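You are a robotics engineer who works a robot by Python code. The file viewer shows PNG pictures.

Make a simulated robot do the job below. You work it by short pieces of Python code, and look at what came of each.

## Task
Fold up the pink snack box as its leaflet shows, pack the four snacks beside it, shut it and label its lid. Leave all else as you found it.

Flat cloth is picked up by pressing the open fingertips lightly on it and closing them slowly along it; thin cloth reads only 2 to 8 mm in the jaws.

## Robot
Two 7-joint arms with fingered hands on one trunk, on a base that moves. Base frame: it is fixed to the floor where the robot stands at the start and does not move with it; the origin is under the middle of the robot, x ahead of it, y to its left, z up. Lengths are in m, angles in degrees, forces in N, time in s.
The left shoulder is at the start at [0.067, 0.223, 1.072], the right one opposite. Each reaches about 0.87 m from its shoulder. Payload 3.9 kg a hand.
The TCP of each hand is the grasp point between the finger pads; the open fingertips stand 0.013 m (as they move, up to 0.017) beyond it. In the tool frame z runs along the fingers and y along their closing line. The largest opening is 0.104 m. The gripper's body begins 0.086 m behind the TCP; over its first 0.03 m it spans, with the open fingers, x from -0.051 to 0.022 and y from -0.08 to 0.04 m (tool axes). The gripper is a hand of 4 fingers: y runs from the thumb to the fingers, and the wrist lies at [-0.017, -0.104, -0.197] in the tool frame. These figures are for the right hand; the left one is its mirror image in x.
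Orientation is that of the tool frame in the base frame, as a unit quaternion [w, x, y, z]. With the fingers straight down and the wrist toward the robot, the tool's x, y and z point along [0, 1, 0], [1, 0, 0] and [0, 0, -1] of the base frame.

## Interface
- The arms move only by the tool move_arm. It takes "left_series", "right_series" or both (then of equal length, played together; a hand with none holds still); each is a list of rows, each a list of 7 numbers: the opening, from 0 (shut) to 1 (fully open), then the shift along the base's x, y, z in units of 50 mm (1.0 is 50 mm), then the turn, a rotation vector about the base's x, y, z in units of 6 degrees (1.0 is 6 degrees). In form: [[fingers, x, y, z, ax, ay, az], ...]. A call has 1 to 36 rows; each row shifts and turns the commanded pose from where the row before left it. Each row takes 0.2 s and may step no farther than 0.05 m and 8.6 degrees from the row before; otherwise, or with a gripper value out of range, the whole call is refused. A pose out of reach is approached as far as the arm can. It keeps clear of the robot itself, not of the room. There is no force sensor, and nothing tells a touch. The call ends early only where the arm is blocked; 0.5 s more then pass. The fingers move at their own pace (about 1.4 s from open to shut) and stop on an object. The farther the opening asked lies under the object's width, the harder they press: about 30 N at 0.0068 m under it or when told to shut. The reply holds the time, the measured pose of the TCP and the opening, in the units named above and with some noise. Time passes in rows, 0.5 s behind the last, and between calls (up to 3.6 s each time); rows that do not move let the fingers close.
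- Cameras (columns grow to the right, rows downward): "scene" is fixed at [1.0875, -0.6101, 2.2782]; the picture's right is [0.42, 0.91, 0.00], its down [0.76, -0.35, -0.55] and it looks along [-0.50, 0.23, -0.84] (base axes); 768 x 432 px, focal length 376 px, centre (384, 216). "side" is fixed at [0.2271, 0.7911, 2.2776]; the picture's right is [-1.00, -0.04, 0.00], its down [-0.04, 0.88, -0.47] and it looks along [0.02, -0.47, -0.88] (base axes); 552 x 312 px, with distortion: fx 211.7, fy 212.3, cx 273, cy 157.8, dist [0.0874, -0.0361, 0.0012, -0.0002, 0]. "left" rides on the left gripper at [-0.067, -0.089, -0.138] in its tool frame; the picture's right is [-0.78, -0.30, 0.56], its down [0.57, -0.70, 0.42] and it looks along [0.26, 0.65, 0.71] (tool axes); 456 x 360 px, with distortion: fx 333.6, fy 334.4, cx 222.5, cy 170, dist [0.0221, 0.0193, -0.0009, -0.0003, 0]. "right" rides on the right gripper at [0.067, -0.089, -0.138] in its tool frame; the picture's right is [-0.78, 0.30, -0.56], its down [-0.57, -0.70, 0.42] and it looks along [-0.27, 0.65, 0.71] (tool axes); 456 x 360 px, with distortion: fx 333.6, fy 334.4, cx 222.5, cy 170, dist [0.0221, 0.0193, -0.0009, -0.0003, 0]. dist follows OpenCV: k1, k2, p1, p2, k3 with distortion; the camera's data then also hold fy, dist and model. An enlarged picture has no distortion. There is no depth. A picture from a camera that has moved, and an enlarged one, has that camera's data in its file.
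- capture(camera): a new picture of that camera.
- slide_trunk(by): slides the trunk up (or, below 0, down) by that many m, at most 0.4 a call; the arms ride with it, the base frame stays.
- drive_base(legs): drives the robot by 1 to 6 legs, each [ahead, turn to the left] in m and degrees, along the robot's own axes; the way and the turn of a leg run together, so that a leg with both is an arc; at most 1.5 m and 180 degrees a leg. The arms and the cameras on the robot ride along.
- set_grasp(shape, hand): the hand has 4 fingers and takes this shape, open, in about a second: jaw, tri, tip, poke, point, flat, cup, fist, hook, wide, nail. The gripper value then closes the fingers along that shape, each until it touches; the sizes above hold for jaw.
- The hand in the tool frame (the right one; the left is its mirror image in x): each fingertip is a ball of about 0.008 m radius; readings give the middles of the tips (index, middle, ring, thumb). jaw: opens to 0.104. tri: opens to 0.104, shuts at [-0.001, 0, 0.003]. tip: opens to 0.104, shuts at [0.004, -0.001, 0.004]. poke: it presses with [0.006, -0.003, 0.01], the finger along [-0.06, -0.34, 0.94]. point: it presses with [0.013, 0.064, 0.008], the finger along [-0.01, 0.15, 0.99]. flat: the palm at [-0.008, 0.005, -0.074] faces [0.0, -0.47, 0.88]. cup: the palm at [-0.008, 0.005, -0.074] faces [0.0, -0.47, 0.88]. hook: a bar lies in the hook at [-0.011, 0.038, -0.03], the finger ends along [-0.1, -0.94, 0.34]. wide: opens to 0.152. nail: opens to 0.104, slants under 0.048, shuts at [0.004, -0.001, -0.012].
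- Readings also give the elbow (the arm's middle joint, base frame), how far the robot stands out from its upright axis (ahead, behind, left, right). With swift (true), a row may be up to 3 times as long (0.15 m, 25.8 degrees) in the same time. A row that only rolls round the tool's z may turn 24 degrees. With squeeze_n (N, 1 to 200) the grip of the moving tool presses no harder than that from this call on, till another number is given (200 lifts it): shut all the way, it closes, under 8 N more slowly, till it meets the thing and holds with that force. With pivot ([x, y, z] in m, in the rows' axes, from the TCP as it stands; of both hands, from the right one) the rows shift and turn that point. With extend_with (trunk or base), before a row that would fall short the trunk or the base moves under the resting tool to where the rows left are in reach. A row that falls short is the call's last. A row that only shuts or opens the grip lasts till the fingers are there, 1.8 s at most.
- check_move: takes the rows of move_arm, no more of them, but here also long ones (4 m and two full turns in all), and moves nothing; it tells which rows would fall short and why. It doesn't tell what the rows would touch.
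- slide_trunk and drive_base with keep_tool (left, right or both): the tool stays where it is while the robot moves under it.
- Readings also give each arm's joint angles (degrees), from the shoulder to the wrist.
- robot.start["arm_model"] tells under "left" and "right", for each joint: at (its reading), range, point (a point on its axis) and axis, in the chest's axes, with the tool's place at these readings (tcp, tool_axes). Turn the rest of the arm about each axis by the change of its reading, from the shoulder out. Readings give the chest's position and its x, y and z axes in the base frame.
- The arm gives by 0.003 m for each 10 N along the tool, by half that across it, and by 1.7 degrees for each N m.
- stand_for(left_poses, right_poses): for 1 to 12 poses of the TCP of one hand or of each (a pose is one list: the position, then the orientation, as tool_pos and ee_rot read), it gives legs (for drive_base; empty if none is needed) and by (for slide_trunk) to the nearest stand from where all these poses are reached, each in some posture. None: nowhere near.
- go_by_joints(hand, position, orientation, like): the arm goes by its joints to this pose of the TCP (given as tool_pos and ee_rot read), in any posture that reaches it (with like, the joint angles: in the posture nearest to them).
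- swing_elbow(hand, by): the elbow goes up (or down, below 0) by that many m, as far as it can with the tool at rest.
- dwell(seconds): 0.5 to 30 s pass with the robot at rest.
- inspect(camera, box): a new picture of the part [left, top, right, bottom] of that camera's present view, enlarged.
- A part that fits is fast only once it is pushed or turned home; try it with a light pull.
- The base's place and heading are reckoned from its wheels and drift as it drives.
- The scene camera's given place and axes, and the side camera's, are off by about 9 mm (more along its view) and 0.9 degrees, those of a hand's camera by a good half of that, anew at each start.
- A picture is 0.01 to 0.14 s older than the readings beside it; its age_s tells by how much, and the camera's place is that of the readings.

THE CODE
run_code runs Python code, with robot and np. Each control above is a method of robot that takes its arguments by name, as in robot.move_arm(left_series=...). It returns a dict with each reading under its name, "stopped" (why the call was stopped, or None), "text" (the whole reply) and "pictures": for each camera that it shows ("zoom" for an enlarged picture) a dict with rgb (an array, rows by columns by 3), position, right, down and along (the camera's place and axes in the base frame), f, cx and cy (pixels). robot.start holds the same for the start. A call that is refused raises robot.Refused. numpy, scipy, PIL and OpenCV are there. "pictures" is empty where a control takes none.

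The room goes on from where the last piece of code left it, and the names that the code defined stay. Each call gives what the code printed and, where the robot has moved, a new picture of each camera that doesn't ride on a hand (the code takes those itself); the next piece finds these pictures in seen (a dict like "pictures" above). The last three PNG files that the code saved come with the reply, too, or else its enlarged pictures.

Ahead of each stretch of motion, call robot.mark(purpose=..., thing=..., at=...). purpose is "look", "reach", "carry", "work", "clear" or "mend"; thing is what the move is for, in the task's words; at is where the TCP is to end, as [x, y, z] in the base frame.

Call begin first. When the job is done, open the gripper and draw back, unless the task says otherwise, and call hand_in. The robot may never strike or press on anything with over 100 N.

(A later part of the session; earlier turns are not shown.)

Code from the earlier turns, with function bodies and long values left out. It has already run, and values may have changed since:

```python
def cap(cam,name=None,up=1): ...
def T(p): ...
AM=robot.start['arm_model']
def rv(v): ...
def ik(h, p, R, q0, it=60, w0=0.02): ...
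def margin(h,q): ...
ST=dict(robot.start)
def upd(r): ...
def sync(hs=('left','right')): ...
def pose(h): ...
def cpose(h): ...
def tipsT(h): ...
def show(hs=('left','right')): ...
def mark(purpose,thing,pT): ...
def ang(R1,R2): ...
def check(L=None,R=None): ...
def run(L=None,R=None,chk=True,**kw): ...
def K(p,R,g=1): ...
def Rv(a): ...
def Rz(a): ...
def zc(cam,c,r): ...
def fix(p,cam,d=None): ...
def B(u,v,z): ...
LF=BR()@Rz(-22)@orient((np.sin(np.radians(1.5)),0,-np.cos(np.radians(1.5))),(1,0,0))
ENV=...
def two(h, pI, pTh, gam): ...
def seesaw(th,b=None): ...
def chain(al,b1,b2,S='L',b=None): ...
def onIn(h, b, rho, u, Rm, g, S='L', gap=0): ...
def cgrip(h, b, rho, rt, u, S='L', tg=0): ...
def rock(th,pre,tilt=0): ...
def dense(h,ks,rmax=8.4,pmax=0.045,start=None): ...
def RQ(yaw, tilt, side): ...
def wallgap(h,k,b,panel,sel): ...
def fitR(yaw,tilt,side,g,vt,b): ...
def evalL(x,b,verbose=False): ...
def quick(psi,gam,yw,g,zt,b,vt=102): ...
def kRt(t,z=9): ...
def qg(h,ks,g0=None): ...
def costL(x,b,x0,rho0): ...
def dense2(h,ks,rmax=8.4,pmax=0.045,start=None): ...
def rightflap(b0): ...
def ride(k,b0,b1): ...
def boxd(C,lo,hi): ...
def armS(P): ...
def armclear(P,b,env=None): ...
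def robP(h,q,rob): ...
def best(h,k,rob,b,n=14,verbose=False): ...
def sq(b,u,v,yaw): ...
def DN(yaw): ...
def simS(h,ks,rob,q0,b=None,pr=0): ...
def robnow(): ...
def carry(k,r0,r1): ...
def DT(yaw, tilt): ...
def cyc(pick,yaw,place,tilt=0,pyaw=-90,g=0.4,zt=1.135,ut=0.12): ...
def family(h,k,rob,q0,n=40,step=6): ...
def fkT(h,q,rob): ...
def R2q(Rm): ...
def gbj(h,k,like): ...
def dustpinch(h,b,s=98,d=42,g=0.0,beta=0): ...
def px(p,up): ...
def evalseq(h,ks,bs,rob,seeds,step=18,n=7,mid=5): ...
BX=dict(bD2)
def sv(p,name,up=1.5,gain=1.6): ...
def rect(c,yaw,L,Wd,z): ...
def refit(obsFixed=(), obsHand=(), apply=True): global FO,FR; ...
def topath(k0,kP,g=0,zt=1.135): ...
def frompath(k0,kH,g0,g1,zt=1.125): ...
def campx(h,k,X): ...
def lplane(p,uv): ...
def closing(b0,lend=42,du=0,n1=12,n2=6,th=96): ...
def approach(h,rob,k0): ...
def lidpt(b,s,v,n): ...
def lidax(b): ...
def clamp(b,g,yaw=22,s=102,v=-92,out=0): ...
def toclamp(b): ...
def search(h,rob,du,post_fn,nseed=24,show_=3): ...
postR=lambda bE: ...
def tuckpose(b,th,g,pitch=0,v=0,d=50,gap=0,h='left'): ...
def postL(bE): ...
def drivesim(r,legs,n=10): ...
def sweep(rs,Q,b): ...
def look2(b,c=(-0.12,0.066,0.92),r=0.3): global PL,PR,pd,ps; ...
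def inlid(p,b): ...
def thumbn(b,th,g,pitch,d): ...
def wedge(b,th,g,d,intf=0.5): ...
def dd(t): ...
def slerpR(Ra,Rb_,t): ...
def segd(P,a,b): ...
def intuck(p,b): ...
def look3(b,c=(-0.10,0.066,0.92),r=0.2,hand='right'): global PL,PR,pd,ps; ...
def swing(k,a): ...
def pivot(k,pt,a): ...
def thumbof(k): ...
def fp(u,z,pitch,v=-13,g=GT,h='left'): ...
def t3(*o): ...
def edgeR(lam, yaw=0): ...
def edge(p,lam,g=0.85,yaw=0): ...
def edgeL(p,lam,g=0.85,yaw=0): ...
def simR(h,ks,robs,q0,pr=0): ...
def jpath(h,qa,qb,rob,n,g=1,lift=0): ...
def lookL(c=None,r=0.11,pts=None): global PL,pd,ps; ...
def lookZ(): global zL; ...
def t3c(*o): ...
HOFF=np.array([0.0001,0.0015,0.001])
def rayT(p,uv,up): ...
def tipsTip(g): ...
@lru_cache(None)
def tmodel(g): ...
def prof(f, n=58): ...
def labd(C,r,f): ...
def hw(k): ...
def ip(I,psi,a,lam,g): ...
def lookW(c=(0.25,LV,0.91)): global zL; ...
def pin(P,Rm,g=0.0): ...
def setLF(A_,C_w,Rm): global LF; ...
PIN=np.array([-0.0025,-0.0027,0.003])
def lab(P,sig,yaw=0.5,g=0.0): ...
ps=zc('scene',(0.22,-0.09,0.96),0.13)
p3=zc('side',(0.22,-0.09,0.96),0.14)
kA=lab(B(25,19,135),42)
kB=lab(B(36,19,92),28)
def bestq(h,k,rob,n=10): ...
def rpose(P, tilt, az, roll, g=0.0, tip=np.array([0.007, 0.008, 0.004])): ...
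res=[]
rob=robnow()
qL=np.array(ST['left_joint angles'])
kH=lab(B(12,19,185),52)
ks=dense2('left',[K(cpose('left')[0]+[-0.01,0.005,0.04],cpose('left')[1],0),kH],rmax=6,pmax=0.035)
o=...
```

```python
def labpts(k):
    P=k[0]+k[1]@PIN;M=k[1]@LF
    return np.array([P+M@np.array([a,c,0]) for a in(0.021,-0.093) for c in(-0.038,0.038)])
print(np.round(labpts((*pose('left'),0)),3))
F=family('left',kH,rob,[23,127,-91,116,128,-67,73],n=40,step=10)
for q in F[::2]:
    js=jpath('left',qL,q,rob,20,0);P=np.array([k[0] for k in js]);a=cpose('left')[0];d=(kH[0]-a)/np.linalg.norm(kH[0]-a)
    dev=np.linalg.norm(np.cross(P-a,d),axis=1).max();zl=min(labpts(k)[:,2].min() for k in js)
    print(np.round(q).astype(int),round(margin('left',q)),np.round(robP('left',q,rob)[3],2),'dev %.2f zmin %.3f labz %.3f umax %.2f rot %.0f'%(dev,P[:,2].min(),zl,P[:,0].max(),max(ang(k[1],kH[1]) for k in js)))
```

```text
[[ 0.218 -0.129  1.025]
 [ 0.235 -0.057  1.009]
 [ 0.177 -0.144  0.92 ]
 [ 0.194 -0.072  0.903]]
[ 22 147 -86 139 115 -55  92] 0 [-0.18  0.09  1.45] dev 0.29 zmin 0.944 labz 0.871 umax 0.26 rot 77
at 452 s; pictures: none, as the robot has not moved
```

```python
def jstat(h,qa,qb,rob,n=24):
    js=jpath(h,qa,qb,rob,n,0);P=np.array([k[0] for k in js]);a=fkT(h,qa,rob)[0];d=(P[-1]-a)/np.linalg.norm(P[-1]-a)
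    dev=np.linalg.norm(np.cross(P-a,d),axis=1).max();zl=min(labpts(k)[:,2].min() for k in js)
    ln=np.linalg.norm(np.diff(np.vstack([a,P]),axis=0),axis=1).sum()
    return dict(dev=round(dev,2),len=round(ln,2),zmin=round(P[:,2].min(),3),labz=round(zl,3),umax=round(P[:,0].max(),2),end=np.round(P[-1],2).tolist())
for turn in (35,45,55):
  for z in (1.232,1.33):
    r0=(rob[0],rob[1],rob[2],z);r1=drivesim(r0,[[-0.10,0],[0,turn]],6)[-1]
    kH=lab(B(12,19,200),60)
    F=family('left',kH,r1,[94,68,-125,109,113,-72,109],n=40,step=10)
    print('turn',turn,'z',z)
    for q in F[::3]:
        if margin('left',q)>5: print('  ',np.round(q).astype(int),round(margin('left',q)),np.round(robP('left',q,r1)[3],2),jstat('left',qL,q,r0))
```

```text
turn 35 z 1.232
   [ 115   94 -123  133  104  -89  126] 11 [-0.19  0.35  1.36] {'dev': np.float64(0.38), 'len': np.float64(1.04), 'zmin': np.float64(1.016), 'labz': np.float64(0.933), 'umax': np.float64(0.23), 'end': [-0.16, -0.29, 1.02]}
   [  96   97 -101  133  102  -94  127] 11 [-0.19  0.36  1.34] {'dev': np.float64(0.36), 'len': np.float64(0.96), 'zmin': np.float64(1.016), 'labz': np.float64(0.933), 'umax': np.float64(0.23), 'end': [-0.16, -0.29, 1.02]}
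   [ 76  97 -79 134 101 -98 128] 10 [-0.19  0.37  1.32] {'dev': np.float64(0.33), 'len': np.float64(0.9), 'zmin': np.float64(1.016), 'labz': np.float64(0.933), 'umax': np.float64(0.23), 'end': [-0.16, -0.29, 1.02]}
   [  56   95  -57  133  100 -102  129] 11 [-0.19  0.37  1.29] {'dev': np.float64(0.3), 'len': np.float64(0.82), 'zmin': np.float64(1.016), 'labz': np.float64(0.932), 'umax': np.float64(0.23), 'end': [-0.16, -0.29, 1.02]}
   [  37   89  -36  132   96 -110  130] 5 [-0.19  0.38  1.25] {'dev': np.float64(0.26), 'len': np.float64(0.74), 'zmin': np.float64(1.016), 'labz': np.float64(0.927), 'umax': np.float64(0.23), 'end': [-0.16, -0.29, 1.02]}
turn 35 z 1.33
   [ 103   85 -127  129   94  -75  130] 15 [-0.16  0.31  1.44] {'dev': np.float64(0.41), 'len': np.float64(1.1), 'zmin': np.float64(1.016), 'labz': np.float64(0.933), 'umax': np.float64(0.23), 'end': [-0.16, -0.29, 1.02]}
   [  84   89 -105  130   90  -82  131] 14 [-0.16  0.33  1.41] {'dev': np.float64(0.38), 'len': np.float64(1.0), 'zmin': np.float64(1.016), 'labz': np.float64(0.933), 'umax': np.float64(0.23), 'end': [-0.16, -0.29, 1.02]}
   [ 64  90 -84 130  88 -88 130] 14 [-0.17  0.35  1.38] {'dev': np.float64(0.34), 'len': np.float64(0.92), 'zmin': np.float64(1.016), 'labz': np.float64(0.933), 'umax': np.float64(0.23), 'end': [-0.16, -0.29, 1.02]}
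   [ 45  87 -62 129  85 -95 130] 15 [-0.17  0.36  1.34] {'dev': np.float64(0.3), 'len': np.float64(0.83), 'zmin': np.float64(1.016), 'labz': np.float64(0.933), 'umax': np.float64(0.23), 'end': [-0.16, -0.29, 1.02]}
   [  27   80  -42  128   79 -104  129] 11 [-0.19  0.37  1.29] {'dev': np.float64(0.25), 'len': np.float64(0.72), 'zmin': np.float64(1.016), 'labz': np.float64(0.933), 'umax': np.float64(0.23), 'end': [-0.16, -0.29, 1.02]}
turn 45 z 1.232
   [ 123   71 -128  124  113  -79  122] 19 [-0.21  0.32  1.41] {'dev': np.float64(0.35), 'len': np.float64(1.14), 'zmin': np.float64(1.016), 'labz': np.float64(0.933), 'umax': np.float64(0.23), 'end': [-0.21, -0.36, 1.02]}
   [ 106   78 -108  125  106  -89  126] 19 [-0.2   0.35  1.36] {'dev': np.float64(0.34), 'len': np.float64(1.03), 'zmin': np.float64(1.016), 'labz': np.float64(0.933), 'umax': np.float64(0.23), 'end': [-0.21, -0.36, 1.02]}
   [ 87  80 -87 125 101 -98 128] 17 [-0.19  0.37  1.32] {'dev': np.float64(0.31), 'len': np.float64(0.94), 'zmin': np.float64(1.016), 'labz': np.float64(0.93), 'umax': np.float64(0.23), 'end': [-0.21, -0.36, 1.02]}
   [  68   78  -66  125   97 -107  129] 8 [-0.19  0.38  1.27] {'dev': np.float64(0.28), 'len': np.float64(0.85), 'zmin': np.float64(1.016), 'labz': np.float64(0.927), 'umax': np.float64(0.23), 'end': [-0.21, -0.36, 1.02]}
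turn 45 z 1.33
   [ 112   63 -131  121  105  -67  127] 16 [-0.18  0.28  1.47] {'dev': np.float64(0.39), 'len': np.float64(1.21), 'zmin': np.float64(1.016), 'labz': np.float64(0.933), 'umax': np.float64(0.23), 'end': [-0.21, -0.36, 1.02]}
   [  95   71 -113  121   96  -79  129] 23 [-0.17  0.32  1.42] {'dev': np.float64(0.37), 'len': np.float64(1.08), 'zmin': np.float64(1.016), 'labz': np.float64(0.933), 'umax': np.float64(0.23), 'end': [-0.21, -0.36, 1.02]}
   [ 77  73 -92 122  90 -89 129] 22 [-0.17  0.35  1.37] {'dev': np.float64(0.33), 'len': np.float64(0.97), 'zmin': np.float64(1.016), 'labz': np.float64(0.933), 'umax': np.float64(0.23), 'end': [-0.21, -0.36, 1.02]}
   [ 59  72 -72 122  84 -99 129] 16 [-0.18  0.37  1.32] {'dev': np.float64(0.29), 'len': np.float64(0.86), 'zmin': np.float64(1.016), 'labz': np.float64(0.933), 'umax': np.float64(0.23), 'end': [-0.21, -0.36, 1.02]}
turn 55 z 1.232
   [ 129   49 -131  113  125  -71  114] 16 [-0.24  0.27  1.44] {'dev': np.float64(0.33), 'len': np.float64(1.26), 'zmin': np.float64(1.016), 'labz': np.float64(0.924), 'umax': np.float64(0.22), 'end': [-0.27, -0.42, 1.02]}
   [ 115   58 -114  115  113  -82  121] 29 [-0.22  0.32  1.39] {'dev': np.float64(0.33), 'len': np.float64(1.12), 'zmin': np.float64(1.016), 'labz': np.float64(0.925), 'umax': np.float64(0.23), 'end': [-0.27, -0.42, 1.02]}
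   [ 98  63 -95 116 104 -94 125] 21 [-0.21  0.35  1.33] {'dev': np.float64(0.31), 'len': np.float64(1.01), 'zmin': np.float64(1.016), 'labz': np.float64(0.924), 'umax': np.float64(0.23), 'end': [-0.27, -0.42, 1.02]}
   [  80   62  -76  116   96 -106  126] 9 [-0.2   0.37  1.27] {'dev': np.float64(0.27), 'len': np.float64(0.91), 'zmin': np.float64(1.016), 'labz': np.float64(0.921), 'umax': np.float64(0.22), 'end': [-0.27, -0.42, 1.02]}
turn 55 z 1.33
   [ 118   41 -134  110  118  -60  119] 13 [-0.21  0.24  1.49] {'dev': np.float64(0.36), 'len': np.float64(1.33), 'zmin': np.float64(1.016), 'labz': np.float64(0.933), 'umax': np.float64(0.22), 'end': [-0.27, -0.42, 1.02]}
   [ 105   51 -118  112  105  -73  124] 29 [-0.19  0.3   1.45] {'dev': np.float64(0.35), 'len': np.float64(1.18), 'zmin': np.float64(1.016), 'labz': np.float64(0.933), 'umax': np.float64(0.23), 'end': [-0.27, -0.42, 1.02]}
   [  89   57 -100  112   94  -86  127] 29 [-0.19  0.34  1.39] {'dev': np.float64(0.32), 'len': np.float64(1.04), 'zmin': np.float64(1.016), 'labz': np.float64(0.933), 'umax': np.float64(0.23), 'end': [-0.27, -0.42, 1.02]}
   [ 71  57 -81 112  85 -98 126] 17 [-0.2   0.36  1.32] {'dev': np.float64(0.29), 'len': np.float64(0.93), 'zmin': np.float64(1.016), 'labz': np.float64(0.933), 'umax': np.float64(0.22), 'end': [-0.27, -0.42, 1.02]}
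at 452 s; pictures: none, as the robot has not moved
```

```python
res=[]
for z in (1.232,1.36):
  r0=(rob[0],rob[1],rob[2],z)
  q_s=qL if z<1.24 else simR('left',[(*cpose('left'),0)]*6,[(rob[0],rob[1],rob[2],zz) for zz in np.linspace(1.232,z,6)],qL)[-1][0]
  print(z,np.round(q_s))
  for P in ((0.05,0.0,1.04),(-0.02,0.04,1.04),(-0.08,0.07,1.04)):
    for sig in (65,85):
      for yaw in (0,-30):
        k=lab(P,sig,yaw)
        q,e=ik('left',Rz(r0[2]).T@(k[0]-np.array([r0[0],r0[1],z])),Rz(r0[2]).T@k[1],[10,95,-35,110,60,-95,100])
        if e>1e-3: continue
        for q in family('left',k,r0,q,n=20,step=10):
            if margin('left',q)>6 and q[2]<-10:
                s=jstat('left',q_s,q,r0,12);res.append((s['len'],z,P,sig,yaw,np.round(q).astype(int).tolist(),round(margin('left',q)),np.round(robP('left',q,r0)[3],2).tolist(),s['dev'],s['labz']))
res.sort(key=lambda t:t[0])
seen_=set()
for r in res:
    key=r[1:5]
    if key in seen_: continue
    seen_.add(key);print([float(x) if isinstance(x,np.floating) else x for x in r])
```

```text
1.232 [  20.   47.   49.   71.    4. -114.   46.]
1.36 [ 15.  39.  48.  64.   3. -99.  48.]
[0.78, 1.36, (0.05, 0.0, 1.04), 65, 0, [-23, 141, -45, 117, 126, -38, 97], 6, [-0.12, -0.01, 1.55], 0.26, 0.942]
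[0.87, 1.36, (0.05, 0.0, 1.04), 65, -30, [-12, 140, -55, 125, 98, -31, 91], 7, [-0.13, 0.01, 1.56], 0.3, 0.942]
[1.0, 1.36, (0.05, 0.0, 1.04), 85, 0, [7, 140, -75, 135, 66, -38, 148], 7, [-0.14, 0.06, 1.56], 0.37, 0.944]
at 452 s; pictures: none, as the robot has not moved
```

```python
from scipy.optimize import minimize
def envd(X,r=0.0):
    d=9
    for n,(lo,hi) in ENV.items(): d=min(d,(boxd(X,lo,hi)-r).min())
    return min(d,(boxd(X,[-0.21,-0.06,0.8],[-0.04,0.19,0.89])-r).min())
def posecost(q,r):
    k=fkT('left',q,r);P=robP('left',q,r)
    return k,min(envd(labpts(k)),envd(k[0][None],0.03),envd(P[[3,5]],0.06))
def total(qv,qh,r0,legs,pr=False):
    rs=drivesim(r0,legs,3);r1=rs[-1];seq=[(qL+(qv-qL)*t,r0) for t in np.linspace(0,1,7)]+[(qv,r) for r in rs[1:]]+[(qv+(qh-qv)*t,r1) for t in np.linspace(0,1,7)[1:]]
    o=[posecost(q,r) for q,r in seq];P=np.array([k[0] for k,_ in o]);ln=np.linalg.norm(np.diff(P,axis=0),axis=1).sum()
    rot=sum(ang(a[0][1],b[0][1]) for a,b in zip(o[:-1],o[1:]));cl=np.array([c for _,c in o])
    if pr:
        for (k,c),(q,r) in zip(o,seq): print(np.round(k[0],2),np.round((k[1]@LF)[:,0],2),np.round((k[1]@LF)[:,2],2),'%.0f'%(c*1000),np.round(q).astype(int),np.round(robP('left',q,r)[3],2))
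        print('len',ln,'rot',rot)
    return ln+rot*0.002+20*np.maximum(0.05-cl[1:],0).sum()+0.02*max(0,8-margin('left',qv))
r0=rob;legs=[[-0.10,0],[0,48]];r1=drivesim(r0,legs,3)[-1]
kH=lab(B(15,19,190),55)
F=[q for q in family('left',kH,r1,[94,68,-125,109,113,-72,109],n=40,step=10) if margin('left',q)>14]
qh=F[-1];print(np.round(qh))
o_=minimize(lambda x:total(x,qh,r0,legs),(qL+qh)/2,method='Powell',options=dict(maxfev=900,xtol=0.5,ftol=1e-3));qv=o_.x
total(qv,qh,r0,legs,True)
```

```text
[  84.   72.  -84.  118.  103. -100.  123.]
[ 0.22 -0.09  1.  ] [0.35 0.13 0.93] [-0.91  0.28  0.31] 17 [  20   47   49   71    4 -114   46] [-0.1  -0.05  1.07]
[ 0.22 -0.2   1.07] [0.28 0.19 0.94] [-0.86  0.49  0.15] 87 [  24   52   35   75   20 -113   52] [-0.08 -0.06  1.1 ]
[ 0.19 -0.3   1.12] [0.28 0.22 0.94] [-0.75  0.66  0.07] 174 [  29   58   22   80   37 -112   59] [-0.07 -0.07  1.13]
[ 0.12 -0.37  1.15] [0.34 0.17 0.92] [-0.61  0.79  0.08] 210 [  33   64    9   85   54 -111   66] [-0.06 -0.07  1.16]
[ 0.05 -0.41  1.15] [0.44 0.07 0.9 ] [-0.48  0.86  0.17] 238 [  38   70   -5   90   71 -109   73] [-0.05 -0.07  1.19]
[-0.02 -0.41  1.13] [ 0.55 -0.09  0.83] [-0.37  0.87  0.34] 266 [  42   76  -18   95   88 -108   80] [-0.05 -0.06  1.22]
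[-0.09 -0.38  1.1 ] [ 0.67 -0.24  0.7 ] [-0.28  0.79  0.54] 231 [  47   82  -31  100  104 -107   87] [-0.05 -0.06  1.24]
[-0.1  -0.35  1.1 ] [ 0.67 -0.24  0.7 ] [-0.28  0.79  0.54] 220 [  47   82  -31  100  104 -107   87] [-0.06 -0.02  1.24]
[-0.11 -0.32  1.1 ] [ 0.67 -0.24  0.7 ] [-0.28  0.79  0.54] 214 [  47   82  -31  100  104 -107   87] [-0.07  0.01  1.24]
[-0.12 -0.29  1.1 ] [ 0.67 -0.24  0.7 ] [-0.28  0.79  0.54] 212 [  47   82  -31  100  104 -107   87] [-0.08  0.04  1.24]
[-0.04 -0.14  1.1 ] [ 0.71 -0.05  0.7 ] [-0.49  0.68  0.54] 133 [  47   82  -31  100  104 -107   87] [-0.09  0.18  1.24]
[-0.01  0.02  1.1 ] [0.69 0.15 0.7 ] [-0.66  0.52  0.54] 115 [  47   82  -31  100  104 -107   87] [-0.15  0.32  1.24]
[-0.02  0.19  1.1 ] [0.63 0.33 0.7 ] [-0.78  0.32  0.54] 104 [  47   82  -31  100  104 -107   87] [-0.24  0.44  1.24]
[-0.03  0.16  1.08] [0.64 0.29 0.72] [-0.77  0.28  0.57] 108 [  53   80  -40  103  104 -106   93] [-0.23  0.43  1.25]
[-0.05  0.13  1.06] [0.64 0.24 0.73] [-0.77  0.23  0.6 ] 93 [  59   79  -49  106  104 -105   99] [-0.22  0.41  1.25]
[-0.06  0.11  1.05] [0.63 0.19 0.75] [-0.77  0.18  0.61] 78 [  65   77  -58  109  104 -103  105] [-0.21  0.4   1.26]
[-0.08  0.1   1.03] [0.62 0.13 0.77] [-0.78  0.12  0.61] 64 [  71   76  -67  112  104 -102  111] [-0.2   0.39  1.27]
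[-0.1   0.09  1.02] [0.6  0.07 0.8 ] [-0.8   0.06  0.6 ] 50 [  78   74  -75  115  103 -101  117] [-0.19  0.37  1.28]
[-0.11  0.09  1.01] [0.57 0.01 0.82] [-0.82 -0.01  0.57] 37 [  84   72  -84  118  103 -100  123] [-0.19  0.36  1.3 ]
len 1.3524277076398235 rot 150.77956762412427
at 452 s; pictures: none, as the robot has not moved
```

```python
k0=(*cpose('left'),0)
for z in (1.232,1.30,1.36):
    r0=(rob[0],rob[1],rob[2],z);print('z',z)
    q_s=simR('left',[k0]*6,[(rob[0],rob[1],rob[2],zz) for zz in np.linspace(1.232,z,6)],qL)[-1][0]
    for q in family('left',k0,r0,q_s,n=40,step=10)[::3]: print('  ',np.round(q).astype(int),round(margin('left',q)),np.round(robP('left',q,r0)[3],2))
print(np.round(robP('left',qL,rob),2))
```

```text
z 1.232
   [  20   47   49   71    3 -115   46] 0 [-0.1  -0.05  1.07]
z 1.3
   [ 102  109 -144   78  107  -57   78] 3 [-0.07  0.04  1.39]
   [  81  110 -122   79  107  -57   79] 25 [-0.07  0.05  1.39]
   [  60  110 -101   80  107  -58   79] 37 [-0.07  0.05  1.38]
   [ 39 110 -79  80 108 -58  79] 37 [-0.07  0.05  1.38]
   [ 18 110 -58  79 109 -58  79] 37 [-0.07  0.05  1.38]
   [ -3 109 -37  78 109 -59  79] 38 [-0.07  0.05  1.38]
   [-23 107 -15  77 107 -61  80] 40 [-0.07  0.06  1.37]
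   [-31  98   4  77  94 -69  82] 35 [-0.07  0.08  1.34]
   [-23  83  14  77  76 -82  80] 33 [-0.08  0.1   1.27]
   [-13  68  23  76  57 -94  75] 21 [-0.09  0.09  1.2 ]
   [  -2   56   32   74   38 -102   66] 13 [-0.1   0.05  1.15]
   [   9   47   42   71   17 -107   55] 8 [-0.11 -0.01  1.12]
   [  21   40   53   67   -4 -106   43] 9 [-0.12 -0.06  1.12]
   [  33   36   66   63  -24 -102   33] 13 [-0.12 -0.12  1.13]
   [ 45  34  81  60 -44 -95  25] 20 [-0.12 -0.16  1.16]
   [ 57  36  96  58 -64 -86  19] 29 [-0.11 -0.19  1.2 ]
   [ 68  39 112  57 -84 -76  17] 35 [-0.11 -0.21  1.25]
   [  79   45  127   56 -104  -66   17] 20 [-0.1  -0.21  1.3 ]
   [  89   52  141   58 -126  -57   21] 6 [-0.09 -0.19  1.34]
z 1.36
   [  87   98 -143   73  121  -45   75] 4 [-0.05 -0.01  1.44]
   [  70  102 -120   75  113  -48   78] 27 [-0.06  0.01  1.43]
   [ 50 103 -98  75 110 -50  79] 44 [-0.06  0.03  1.42]
   [ 31 103 -76  76 107 -53  80] 44 [-0.06  0.04  1.41]
   [ 11 102 -53  75 104 -55  81] 45 [-0.06  0.05  1.4 ]
   [ -6  98 -30  74  98 -59  82] 49 [-0.06  0.06  1.38]
   [-17  89  -9  74  86 -67  82] 48 [-0.07  0.08  1.35]
   [-16  75   7  73  68 -79  79] 36 [-0.08  0.09  1.29]
   [ -9  61  19  71  50 -89  72] 26 [-0.1   0.07  1.23]
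   [  1  50  31  69  30 -96  63] 19 [-0.11  0.03  1.19]
   [ 11  41  44  65  10 -99  52] 16 [-0.12 -0.02  1.16]
   [ 23  35  58  61 -10 -97  41] 18 [-0.13 -0.08  1.17]
   [ 34  33  73  58 -30 -93  32] 22 [-0.13 -0.13  1.19]
   [ 46  33  89  55 -50 -85  25] 30 [-0.12 -0.16  1.22]
   [ 57  36 106  53 -70 -77  21] 38 [-0.11 -0.19  1.26]
   [ 66  41 123  51 -90 -67  19] 24 [-0.1 -0.2  1.3]
   [  75   47  139   52 -111  -58   21] 8 [-0.09 -0.19  1.34]
[[-0.4  -0.05  1.23]
 [-0.34 -0.03  1.23]
 [-0.27 -0.03  1.18]
 [-0.1  -0.05  1.07]
 [ 0.01 -0.08  1.1 ]
 [ 0.21 -0.09  1.22]
 [ 0.22 -0.08  1.17]]
at 452 s; pictures: none, as the robot has not moved
```

```python
def side(q,r):
    P=robP('left',q,r);d=P[5]-P[1];d/=np.linalg.norm(d);e=P[3]-P[1];e-=d*(e@d);lf=np.cross([0,0,1],d);lf/=np.linalg.norm(lf);up=np.cross(d,lf)
    return np.degrees(np.arctan2(e@lf,-e@up))
legs=[[-0.10,0],[0,45]]
for z in (1.34,1.40):
  r0=(rob[0],rob[1],rob[2],z);rs=drivesim(r0,legs,5);r1=rs[-1]
  for P,sig in (((0.03,0.03,1.03),60),((-0.04,0.07,1.02),55),(B(15,19,190),52)):
    k=lab(P,sig,0.5);print('z',z,'P',np.round(P,2),sig)
    q,e=ik('left',Rz(r0[2]).T@(k[0]-np.array([r0[0],r0[1],z])),Rz(r0[2]).T@k[1],[-13,68,23,90,57,-94,75])
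    if e>1e-3: print('no');continue
    last=-999
    for q in sorted(family('left',k,r0,q,n=40,step=8),key=lambda q:side(q,r0)):
        s_=side(q,r0)
        if s_<15 or s_-last<22 or margin('left',q)<2 or s_>140: continue
        last=s_;s=jstat('left',qL,q,r0,12);o=simR('left',[k]*len(rs),rs,q);o2=simS('left',dense2('left',[kA,kB],start=k),r1,o[-1][0],BX)
        print('  side %.0f'%s_,np.round(q).astype(int),'dev',s['dev'],'len',s['len'],'| after',np.round(o[-1][0]).astype(int),'m',round(min(margin('left',x[0]) for x in o)),'| end',np.round(o2[-1][0]).astype(int),'e%.3f'%max(x[1] for x in o+o2),'side %.0f'%side(o2[-1][0],r1),'clr %.0f'%(min(x[2][0] for x in o+o2)*1000))
```

```text
z 1.34 P [0.03 0.03 1.03] 60
  side 76 [ -51   52   42  117   61 -111   96] dev 0.04 len 0.26 | after [  54   41  -49   76   60 -114  102] m 0 | end [  43   38  -54   67   77 -115   93] e0.000 side 71 clr 79
z 1.34 P [-0.04  0.07  1.02] 55
  side 78 [ -61   43   44  127   62 -111   94] dev 0.04 len 0.34 | after [  48   54  -51   96   73 -114  111] m 0 | end [  45   40  -58   67   81 -113   93] e0.000 side 75 clr 91
z 1.34 P [-0.12  0.08  1.  ] 52
z 1.4 P [0.03 0.03 1.03] 60
  side 65 [ -42   44   34  112   47 -111   91] dev 0.03 len 0.27 | after [  47   32  -41   68   45 -112   96] m 0 | end [  41   26  -48   49   63 -111   83] e0.000 side 56 clr 101
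  side 89 [-56  59  32 113  64 -96 100] dev 0.04 len 0.29 | after [  50   36  -49   70   54 -109  100] m 5 | end [  42   27  -51   49   66 -110   83] e0.000 side 61 clr 107
z 1.4 P [-0.04  0.07  1.02] 55
  side 68 [ -51   34   36  121   47 -111   88] dev 0.04 len 0.35 | after [  38   43  -43   89   57 -115  105] m 0 | end [  42   27  -51   49   66 -110   83] e0.000 side 60 clr 106
z 1.4 P [-0.12  0.08  1.  ] 52
  side 65 [ -56   22   32  130   40 -112   86] dev 0.06 len 0.44 | after [  29   49  -44  105   61 -115  114] m 0 | end [  43   28  -54   50   69 -109   84] e0.000 side 64 clr 108
at 452 s; pictures: none, as the robot has not moved
```

```python
legs=[[-0.10,0],[0,45]]
for z in (1.36,1.42):
  r0=(rob[0],rob[1],rob[2],z);rs=drivesim(r0,legs,5);r1=rs[-1]
  for P,sig,yaw in (((0.04,0.03,1.05),60,0.5),((0.0,0.06,1.05),60,0.5),((0.0,0.06,1.05),60,15)):
    k=lab(P,sig,yaw);print('z',z,'P',np.round(P,2),sig,yaw)
    Q=[]
    for seed in ([-50,55,35,115,60,-100,95],[-30,100,0,115,100,-65,100]):
        q,e=ik('left',Rz(r0[2]).T@(k[0]-np.array([r0[0],r0[1],z])),Rz(r0[2]).T@k[1],seed)
        if e<1e-3: Q+=family('left',k,r0,q,n=40,step=8)
    last=-999
    for q in sorted(Q,key=lambda q:side(q,r0)):
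        s_=side(q,r0)
        if s_<80 or s_-last<15 or margin('left',q)<2 or s_>150: continue
        last=s_;s=jstat('left',qL,q,r0,12);o=simR('left',[k]*len(rs),rs,q);o2=simS('left',dense2('left',[kA,kB],start=k),r1,o[-1][0],BX)
        print('  side %.0f'%s_,np.round(q).astype(int),'dev',s['dev'],'len',s['len'],'| after',np.round(o[-1][0]).astype(int),'m',round(min(margin('left',x[0]) for x in o)),'| end',np.round(o2[-1][0]).astype(int),'e%.3f'%max(x[1] for x in o+o2),'side %.0f'%side(o2[-1][0],r1),'clr %.0f'%(min(x[2][0] for x in o+o2)*1000))
```

```text
z 1.36 P [0.04 0.03 1.05] 60 0.5
  side 83 [ -56   58   42  115   66 -106   98] dev 0.05 len 0.26 | after [  55   40  -49   73   59 -114  100] m 0 | end [  42   35  -53   62   73 -114   90] e0.000 side 68 clr 87
z 1.36 P [0.   0.06 1.05] 60 0.5
  side 81 [ -61   49   45  123   62 -107   96] dev 0.05 len 0.3 | after [  49   49  -48   90   64 -115  107] m 0 | end [  43   35  -54   62   75 -113   90] e0.000 side 69 clr 91
z 1.36 P [0.   0.06 1.05] 60 15
  side 81 [ -61   49   46  121   68 -109  109] dev 0.05 len 0.3 | after [  51   52  -50   89   73 -114  122] m 0 | end [  45   37  -59   63   80 -111   91] e0.000 side 76 clr 107
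z 1.42 P [0.04 0.03 1.05] 60 0.5
  side 81 [ -50   55   32  110   59 -101   96] dev 0.04 len 0.28 | after [  51   33  -46   65   50 -109   97] m 4 | end [  43   22  -50   40   63 -107   79] e0.000 side 54 clr 119
  side 98 [-61  67  31 110  70 -90 102] dev 0.05 len 0.3 | after [  53   36  -51   66   56 -107   99] m 5 | end [  45   24  -56   41   68 -106   80] e0.000 side 62 clr 128
z 1.42 P [0.   0.06 1.05] 60 0.5
  side 82 [ -58   48   35  118   57 -100   96] dev 0.04 len 0.32 | after [  42   41  -43   83   52 -113  102] m 2 | end [  44   23  -52   40   64 -107   79] e0.000 side 56 clr 121
z 1.42 P [0.   0.06 1.05] 60 15
  side 83 [ -58   48   36  117   62 -102  108] dev 0.04 len 0.32 | after [  42   41  -42   82   57 -114  116] m 1 | end [  44   24  -54   40   67 -106   80] e0.000 side 60 clr 125
at 452 s; pictures: none, as the robot has not moved
```

```python
def tipsTool(h):
    p,Rm=pose(h);return np.round((np.array(tipsT(h))-p)@Rm*1000,1)
print(tipsTool('left')[[0,3]])
mark('carry','label',lab((0.02,0.045,1.05),60)[0])
p_,R_=cpose('left')
ks=[K(p_+[-0.003,0.001,0.008],R_,0),K(p_+[-0.010,0.003,0.016],Rv(-1.5)@R_,0)]
print(run(L=ks,squeeze_n=6));show(('left',));print(tipsTool('left')[[0,3]])
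ps=zc('scene',(0.21,-0.09,0.97),0.11);sv(ps,'a.png',1.6,1.2)
pd=zc('side',(0.21,-0.09,0.97),0.12);sv(pd,'b.png',2.2,1.3)
PL=fix(cap('left'),'left');sv(PL,'c.png',2.2,1.4)
```

```text
[[-6.6  1.2  2.8]
 [ 1.6 -6.7  3.2]]
True
t 453.0 stopped None robot [0.1266, 0.1708, -47.9] chest [0.1276, 0.174, 1.232]
left tip p [ 0.2115 -0.0896  1.014 ] err mm [ 0.5 -0.5 -2.5] rot err [-0.  -0.  -0.3] w 0.0 q [28.0, 41.5, 56.8, 73.2, -12.7, -115.1, 36.3] elb [-0.1  -0.09  1.07]
   tips [[216.1, -95.2, 1008.4], [225.1, -71.4, 1065.9], [216.1, -54.5, 1072.9], [204.2, -92.9, 1013.8]]
[[-7.3  3.3  4.3]
 [ 0.9 -7.   3.6]]
at 453 s; pictures: scene, side, a.png, b.png, c.png
```

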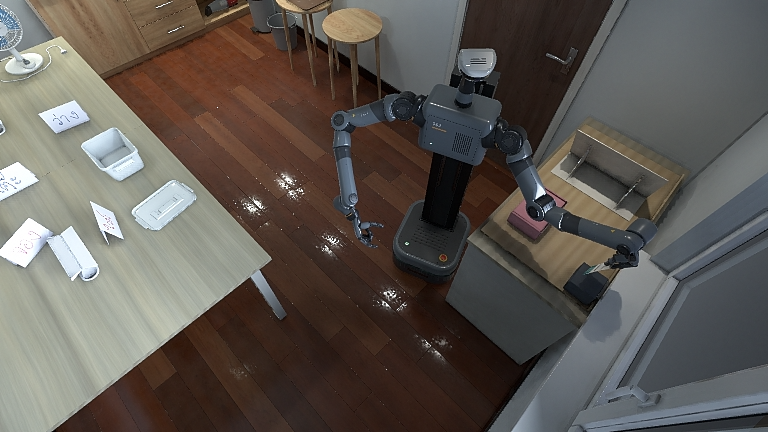

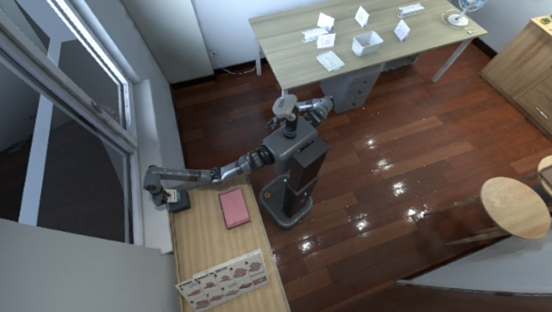

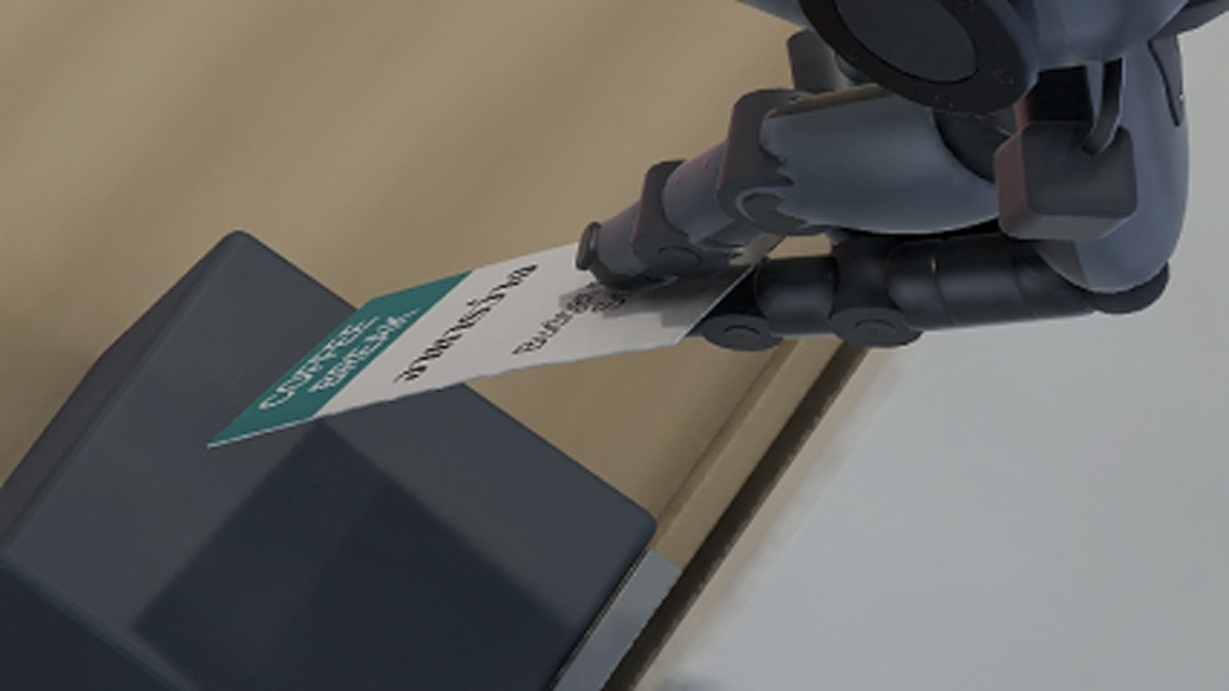

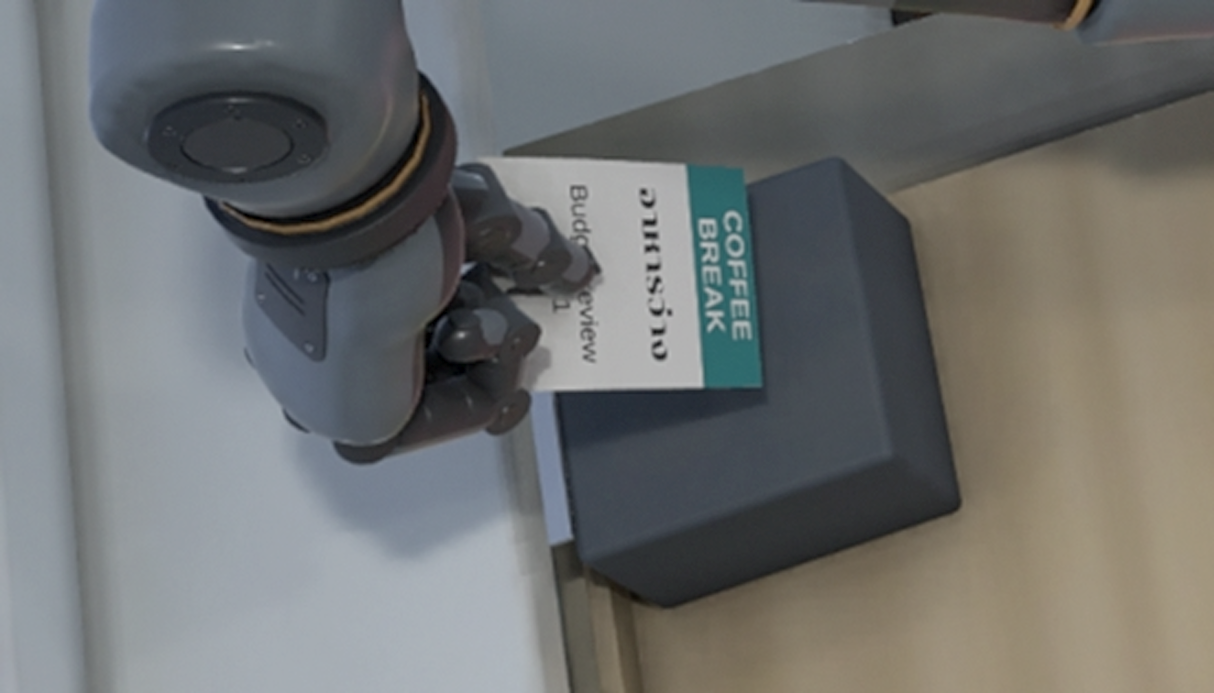

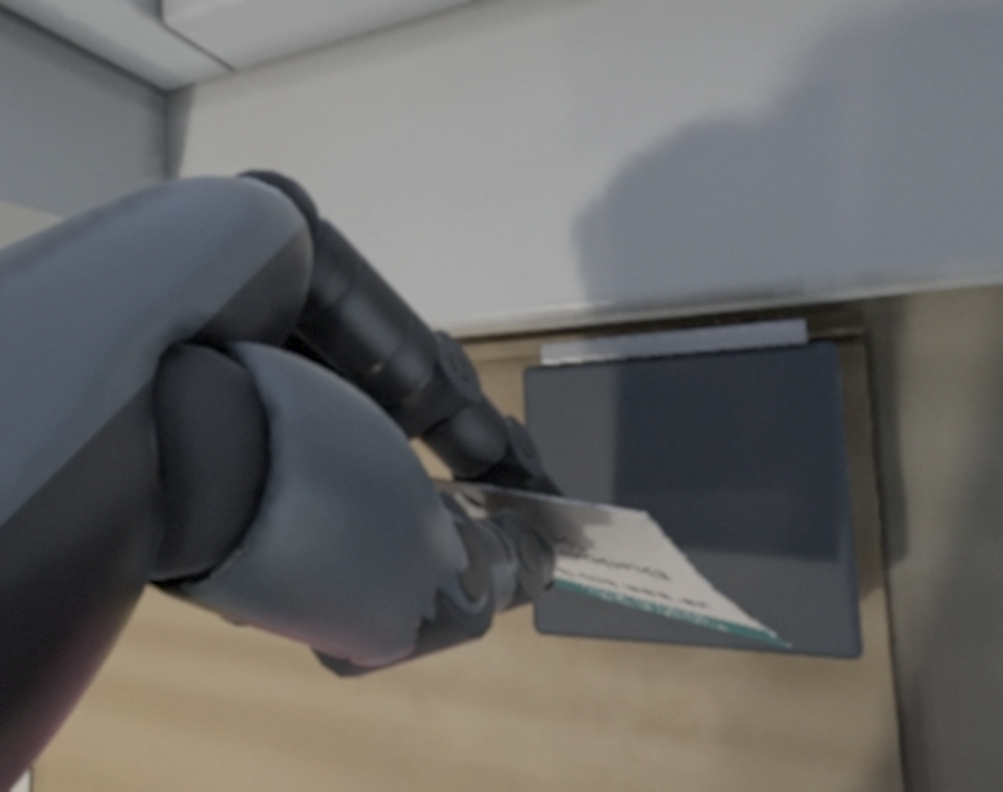

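```python
c1,e=t3c((ps,(208,444),1.6),(pd,(741,168),2.2),(PL,(789,645),2.2));print(c1,e)
c2,e=t3c((ps,(371,298),1.6),(pd,(762,386),2.2));print(c2,e)
b1,e=t3c((ps,(316,417),1.6),(pd,(686,164),2.2));print(b1,e)
b2,e=t3c((ps,(471,271),1.6),(pd,(704,387),2.2));print(b2,e)
w1,e=t3c((ps,(678,342),1.6),(pd,(478,157),2.2),(PL,(645,512),2.2));print(w1,e)
print(np.linalg.norm(c2-c1),np.linalg.norm(w1-c1),np.linalg.norm(b1-c1),np.linalg.norm(b2-b1))
A_=(w1-c1)/np.linalg.norm(w1-c1);C_=(c2-c1+b2-b1);C_/=np.linalg.norm(C_);print(A_,C_,A_@C_)
p_,R_=pose('left');tp=np.array(tipsT('left'))[[0,3]].mean(0)+HOFF
print('pinch rel c1: along %.1f across %.1f normal %.1f'%tuple(np.array([(tp-c1)@A_,(tp-c1)@C_,(tp-c1)@np.cross(A_,C_)])*1000))
LF0=LF.copy();setLF(A_,C_,R_);print(LF,ang(LF,LF0))
```

```text
[ 0.1681 -0.1434  0.9394] [0.0009, 0.0005, 0.001]
[ 0.178  -0.0702  0.9225] [0.0001, 0.0001]
[ 0.178  -0.1392  0.9653] [0.0005, 0.0005]
[ 0.1887 -0.0663  0.9466] [0.0001, 0.0001]
[ 0.2167 -0.1269  1.0414] [0.001, 0.001, 0.0016]
0.07577506186074678 0.11418498149931985 0.028043894166110413 0.07601703756395668
[0.4256 0.1445 0.8933] [ 0.1357  0.9626 -0.2346] -0.012658887519166512
pinch rel c1: along 90.2 across 37.6 normal 1.9
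[[-0.0581  0.7506  0.6582]
 [ 0.0118  0.6598 -0.7513]
 [-0.9982 -0.0359 -0.0471]] 7.5305366629457104
at 453 s; pictures: none, as the robot has not moved
```

```python
PIN=np.array([-0.0032,-0.0019,0.004])
rob=robnow();qL=np.array(ST['left_joint angles']);qR=np.array(ST['right_joint angles'])
kA=lab(B(15,19,135),42);kB=lab(B(33,19,92),28)
legs=[[-0.11,0],[0,45]]
for z in (1.36,1.39):
  r0=(rob[0],rob[1],rob[2],z);rs=drivesim(r0,legs,5);r1=rs[-1]
  for P,sig,yaw in (((0.03,0.04,1.04),60,0.5),((0.0,0.05,1.03),60,0.5),((-0.03,0.06,1.02),58,0.5)):
    k=lab(P,sig,yaw);print('z',z,'P',np.round(P,2),sig,yaw)
    Q=[]
    for seed in ([-50,55,35,115,60,-100,95],):
        q,e=ik('left',Rz(r0[2]).T@(k[0]-np.array([r0[0],r0[1],z])),Rz(r0[2]).T@k[1],seed)
        if e<1e-3: Q+=family('left',k,r0,q,n=40,step=5)
    last=-999
    for q in sorted(Q,key=lambda q:side(q,r0)):
        s_=side(q,r0)
        if s_<70 or s_-last<8 or margin('left',q)<2 or s_>150: continue
        last=s_;s=jstat('left',qL,q,r0,12);o=simR('left',[k]*len(rs),rs,q);o2=simS('left',dense2('left',[kA,kB],start=k),r1,o[-1][0],BX)
        print('  side %.0f'%s_,np.round(q).astype(int),'dev',s['dev'],'len',s['len'],'labz',s['labz'],'| after',np.round(o[-1][0]).astype(int),'m',round(min(margin('left',x[0]) for x in o)),'| end',np.round(o2[-1][0]).astype(int),'e%.3f'%max(x[1] for x in o+o2),'side %.0f'%side(o2[-1][0],r1),'clr %.0f'%(min(x[2][0] for x in o+o2)*1000))
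```

```text
z 1.36 P [0.03 0.04 1.04] 60 0.5
  side 70 [ -51   45   41  121   50 -109   90] dev 0.05 len 0.27 labz 0.959 | after [  49   39  -44   81   49 -114   98] m 0 | end [  38   36  -49   71   66 -113   90] e0.000 side 62 clr 67
  side 81 [ -59   52   41  122   57 -102   94] dev 0.07 len 0.29 labz 0.959 | after [  51   42  -48   81   53 -112  100] m 3 | end [  39   36  -49   71   67 -112   90] e0.000 side 63 clr 68
z 1.36 P [0.   0.05 1.03] 60 0.5
  side 72 [ -55   41   40  127   48 -107   91] dev 0.05 len 0.31 labz 0.949 | after [  44   43  -44   90   50 -114  103] m 0 | end [  38   36  -49   71   66 -113   90] e0.000 side 62 clr 67
  side 82 [ -63   48   40  127   55 -100   96] dev 0.07 len 0.32 labz 0.949 | after [  45   44  -47   91   53 -113  104] m 2 | end [  39   36  -49   71   67 -112   90] e0.000 side 63 clr 69
z 1.36 P [-0.03  0.06  1.02] 58 0.5
  side 73 [ -58   37   39  130   47 -106   91] dev 0.05 len 0.34 labz 0.941 | after [  41   46  -44   97   53 -115  106] m 0 | end [  39   36  -49   71   67 -113   90] e0.000 side 63 clr 68
z 1.39 P [0.03 0.04 1.04] 60 0.5
  side 71 [ -50   45   37  119   47 -105   90] dev 0.05 len 0.29 labz 0.959 | after [  46   36  -42   78   44 -111   96] m 2 | end [  37   30  -45   63   59 -111   85] e0.000 side 55 clr 81
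  side 82 [-57  52  36 119  54 -98  95] dev 0.06 len 0.31 labz 0.959 | after [  48   39  -47   78   49 -109   99] m 5 | end [  38   32  -49   63   63 -109   86] e0.000 side 60 clr 87
z 1.39 P [0.   0.05 1.03] 60 0.5
  side 72 [ -54   40   36  124   45 -103   91] dev 0.05 len 0.32 labz 0.949 | after [  40   38  -41   87   43 -113  100] m 1 | end [  37   30  -45   63   59 -111   85] e0.000 side 55 clr 80
  side 83 [-61  48  35 124  52 -97  97] dev 0.06 len 0.33 labz 0.949 | after [  43   41  -46   87   48 -111  102] m 4 | end [  38   32  -49   63   63 -109   86] e0.000 side 60 clr 87
z 1.39 P [-0.03  0.06  1.02] 58 0.5
  side 70 [ -55   35   35  127   42 -105   89] dev 0.05 len 0.35 labz 0.941 | after [  36   40  -41   93   45 -115  102] m 0 | end [  37   30  -45   63   59 -111   85] e0.000 side 55 clr 81
  side 81 [-62  42  34 128  49 -98  95] dev 0.06 len 0.36 labz 0.941 | after [  37   42  -43   93   47 -113  104] m 2 | end [  38   31  -47   63   61 -110   86] e0.000 side 58 clr 84
at 453 s; pictures: none, as the robot has not moved
```

```python
kM=lab((0.01,0.05,1.035),60)
mark('carry','label',kM[0])
upd(robot.slide_trunk(by=0.148));sync();print(ST['stopped'],robnow(),tipsTool('left')[[0,3]])
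r0=robnow();qL=np.array(ST['left_joint angles'])
q,e=ik('left',Rz(r0[2]).T@(kM[0]-np.array([r0[0],r0[1],r0[3]])),Rz(r0[2]).T@kM[1],[-58,49,36,123,53,-99,95]);print(np.round(q),e,side(q,r0),jstat('left',qL,q,r0))
if e<1e-3 and not ST['stopped']:
    r=gbj('left',kM,q);print(r['stopped']);show();print(tipsTool('left')[[0,3]])
ps=zc('scene',(-0.05,0.06,0.97),0.18);sv(ps,'a.png',1.6,1.2)
pd=zc('side',(-0.05,0.06,0.97),0.18);sv(pd,'b.png',2.2,1.3)
PL=fix(cap('left'),'left');sv(PL,'c.png',2.2,1.4)
```

```text
None (np.float64(-0.5738358311296972), np.float64(-0.03466838129613403), np.float64(-69.91676202833138), np.float64(1.3787)) [[-7.3  3.3  4.3]
 [ 0.9 -7.   3.6]]
[-60.  48.  38. 124.  53. -99.  95.] 8.496182870248752e-07 81.20731444059354 {'dev': np.float64(0.07), 'len': np.float64(0.32), 'zmin': np.float64(1.039), 'labz': np.float64(0.954), 'umax': np.float64(0.22), 'end': [0.01, 0.05, 1.04]}
Traceback (most recent call last):
  File "code299", line 8, in <module>
    r=gbj('left',kM,q);print(r['stopped']);show();print(tipsTool('left')[[0,3]])
  File "code148", line 5, in gbj
    r=upd(robot.go_by_joints(hand=h,position=[float(x) for x in W(k[0])],orientation=R2q(FR@k[1]),like=[float(x) for x in like]))
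          ~~~~~~~~~~~~~~~~~~^^^^^^^^^^^^^^^^^^^^^^^^^^^^^^^^^^^^^^^^^^^^^^^^^^^^^^^^^^^^^^^^^^^^^^^^^^^^^^^^^^^^^^^^^^^^^^^^^^^^
Refused: it found no way there; nothing moved
at 455 s; pictures: scene, side
```

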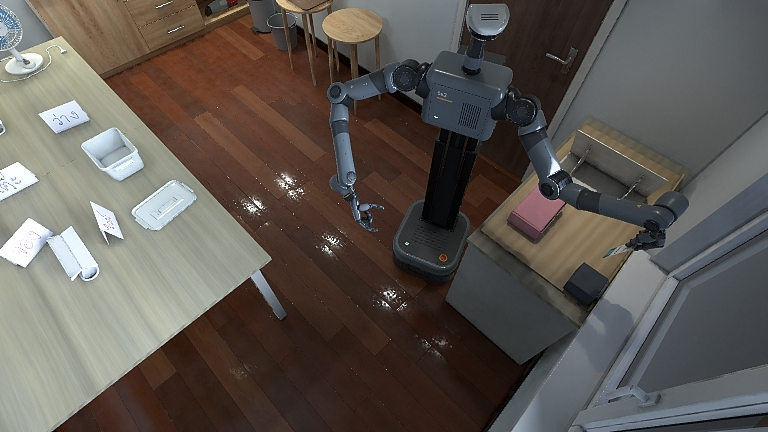

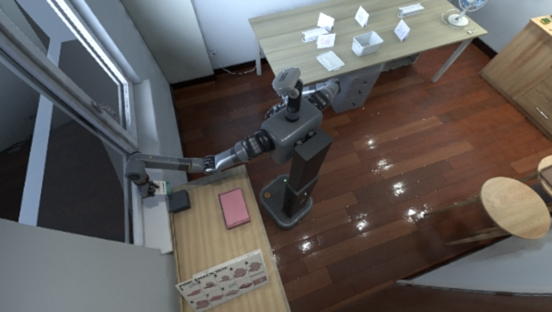

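```python
show(('left',));print(AM['left']['range'])
ks=dense2('left',[kM],rmax=6,pmax=0.035)
o=simS('left',ks,r0,qL,BX,pr=1);print([round(side(x[0],r0)) for x in o]);check(L=ks)
```

```text
t 455.4 stopped None robot [0.1266, 0.1708, -47.9] chest [0.1274, 0.1727, 1.3787]
left tip p [ 0.2108 -0.0888  1.1626] err mm [0. 0. 0.] rot err [0. 0. 0.] w 0.0 q [28.7, 41.2, 57.4, 73.1, -13.8, -115.0, 35.7] elb [-0.11 -0.09  1.22]
   tips [[215.4, -94.4, 1157.0], [223.9, -70.5, 1211.0], [214.3, -53.9, 1220.9], [203.6, -92.1, 1162.4]]
[[-66.0, 170.0], [-23.0, 147.0], [-147.0, 147.0], [2.0, 144.0], [-164.0, 164.0], [-115.0, 115.0], [-172.0, 172.0]]
0 [ 0.19 -0.07  1.15] [  31   35   65   78  -26 -114   28] e0.000 m0 177 frame/fore [-0.12 -0.12  1.2 ]
1 [ 0.16 -0.05  1.13] [  29   30   67   84  -29 -115   26] e0.000 m0 199 frame/fore [-0.14 -0.11  1.18]
2 [ 0.14 -0.04  1.12] [  28   25   70   90  -33 -115   23] e0.000 m0 221 frame/fore [-0.16 -0.12  1.17]
3 [ 0.11 -0.02  1.1 ] [  25   21   71   95  -34 -115   22] e0.000 m0 216 lid/elbow [-0.18 -0.11  1.15]
4 [0.09 0.   1.09] [  22   17   72  100  -35 -115   21] e0.000 m0 200 lid/elbow [-0.2  -0.1   1.13]
5 [0.06 0.02 1.07] [  19   12   73  104  -36 -114   20] e0.000 m0 186 lid/elbow [-0.22 -0.1   1.12]
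6 [0.04 0.04 1.05] [  16    8   74  108  -36 -113   20] e0.000 m2 177 lid/elbow [-0.25 -0.09  1.11]
7 [0.01 0.05 1.04] [  14    4   76  111  -36 -111   20] e0.000 m3 174 lid/elbow [-0.27 -0.09  1.1 ]
[-20, -20, -21, -20, -19, -17, -16, -15]
every row is in reach
at 455 s; pictures: scene, side
```

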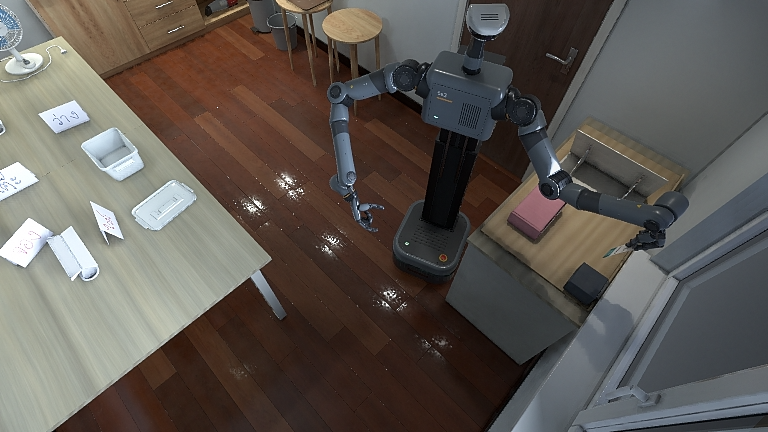

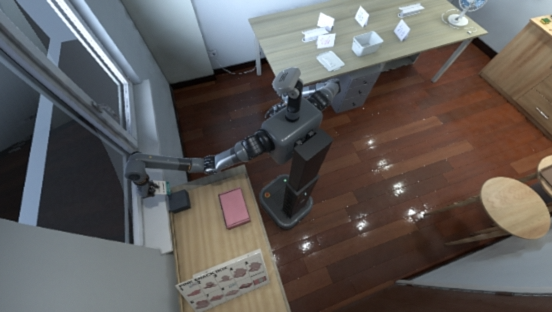

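```python
kM=lab((0.03,0.04,1.04),61)
def ikT(h,k,r,seed): return ik(h,Rz(r[2]).T@(k[0]-np.array([r[0],r[1],r[3]])),Rz(r[2]).T@k[1],seed)
q,e=ikT('left',kM,r0,[-53,48,38,120,50,-102,92]);print(np.round(q),e,side(q,r0))
mark('carry','label',kM[0]);ok=False
try:
    r=gbj('left',kM,q);ok=True
except robot.Refused as ex: print('refused',ex)
if not ok:
    k1=lab((0.175,-0.055,1.095),66,12)
    ks=dense2('left',[k1],rmax=6,pmax=0.03);o=simS('left',ks,r0,qL,BX,pr=1)
else:
    show();print(tipsTool('left')[[0,3]])
```

```text
[ -54.   47.   38.  121.   50. -103.   92.] 0.00012802361317082708 75.62264536721077
refused it found no way there; nothing moved
0 [ 0.2  -0.08  1.15] [  27   39   57   74  -17 -115   38] e0.000 m0 161 frame/fore [-0.11 -0.09  1.21]
1 [ 0.2  -0.07  1.14] [  26   37   58   75  -20 -115   41] e0.000 m0 166 frame/fore [-0.12 -0.09  1.2 ]
2 [ 0.19 -0.07  1.12] [  25   35   58   76  -23 -115   44] e0.000 m0 171 frame/fore [-0.13 -0.09  1.19]
3 [ 0.18 -0.06  1.11] [  24   34   58   76  -26 -115   48] e0.000 m0 175 frame/fore [-0.13 -0.09  1.18]
4 [ 0.17 -0.05  1.1 ] [  23   32   58   76  -28 -115   51] e0.000 m0 178 frame/fore [-0.14 -0.09  1.18]
at 455 s; pictures: scene, side
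```

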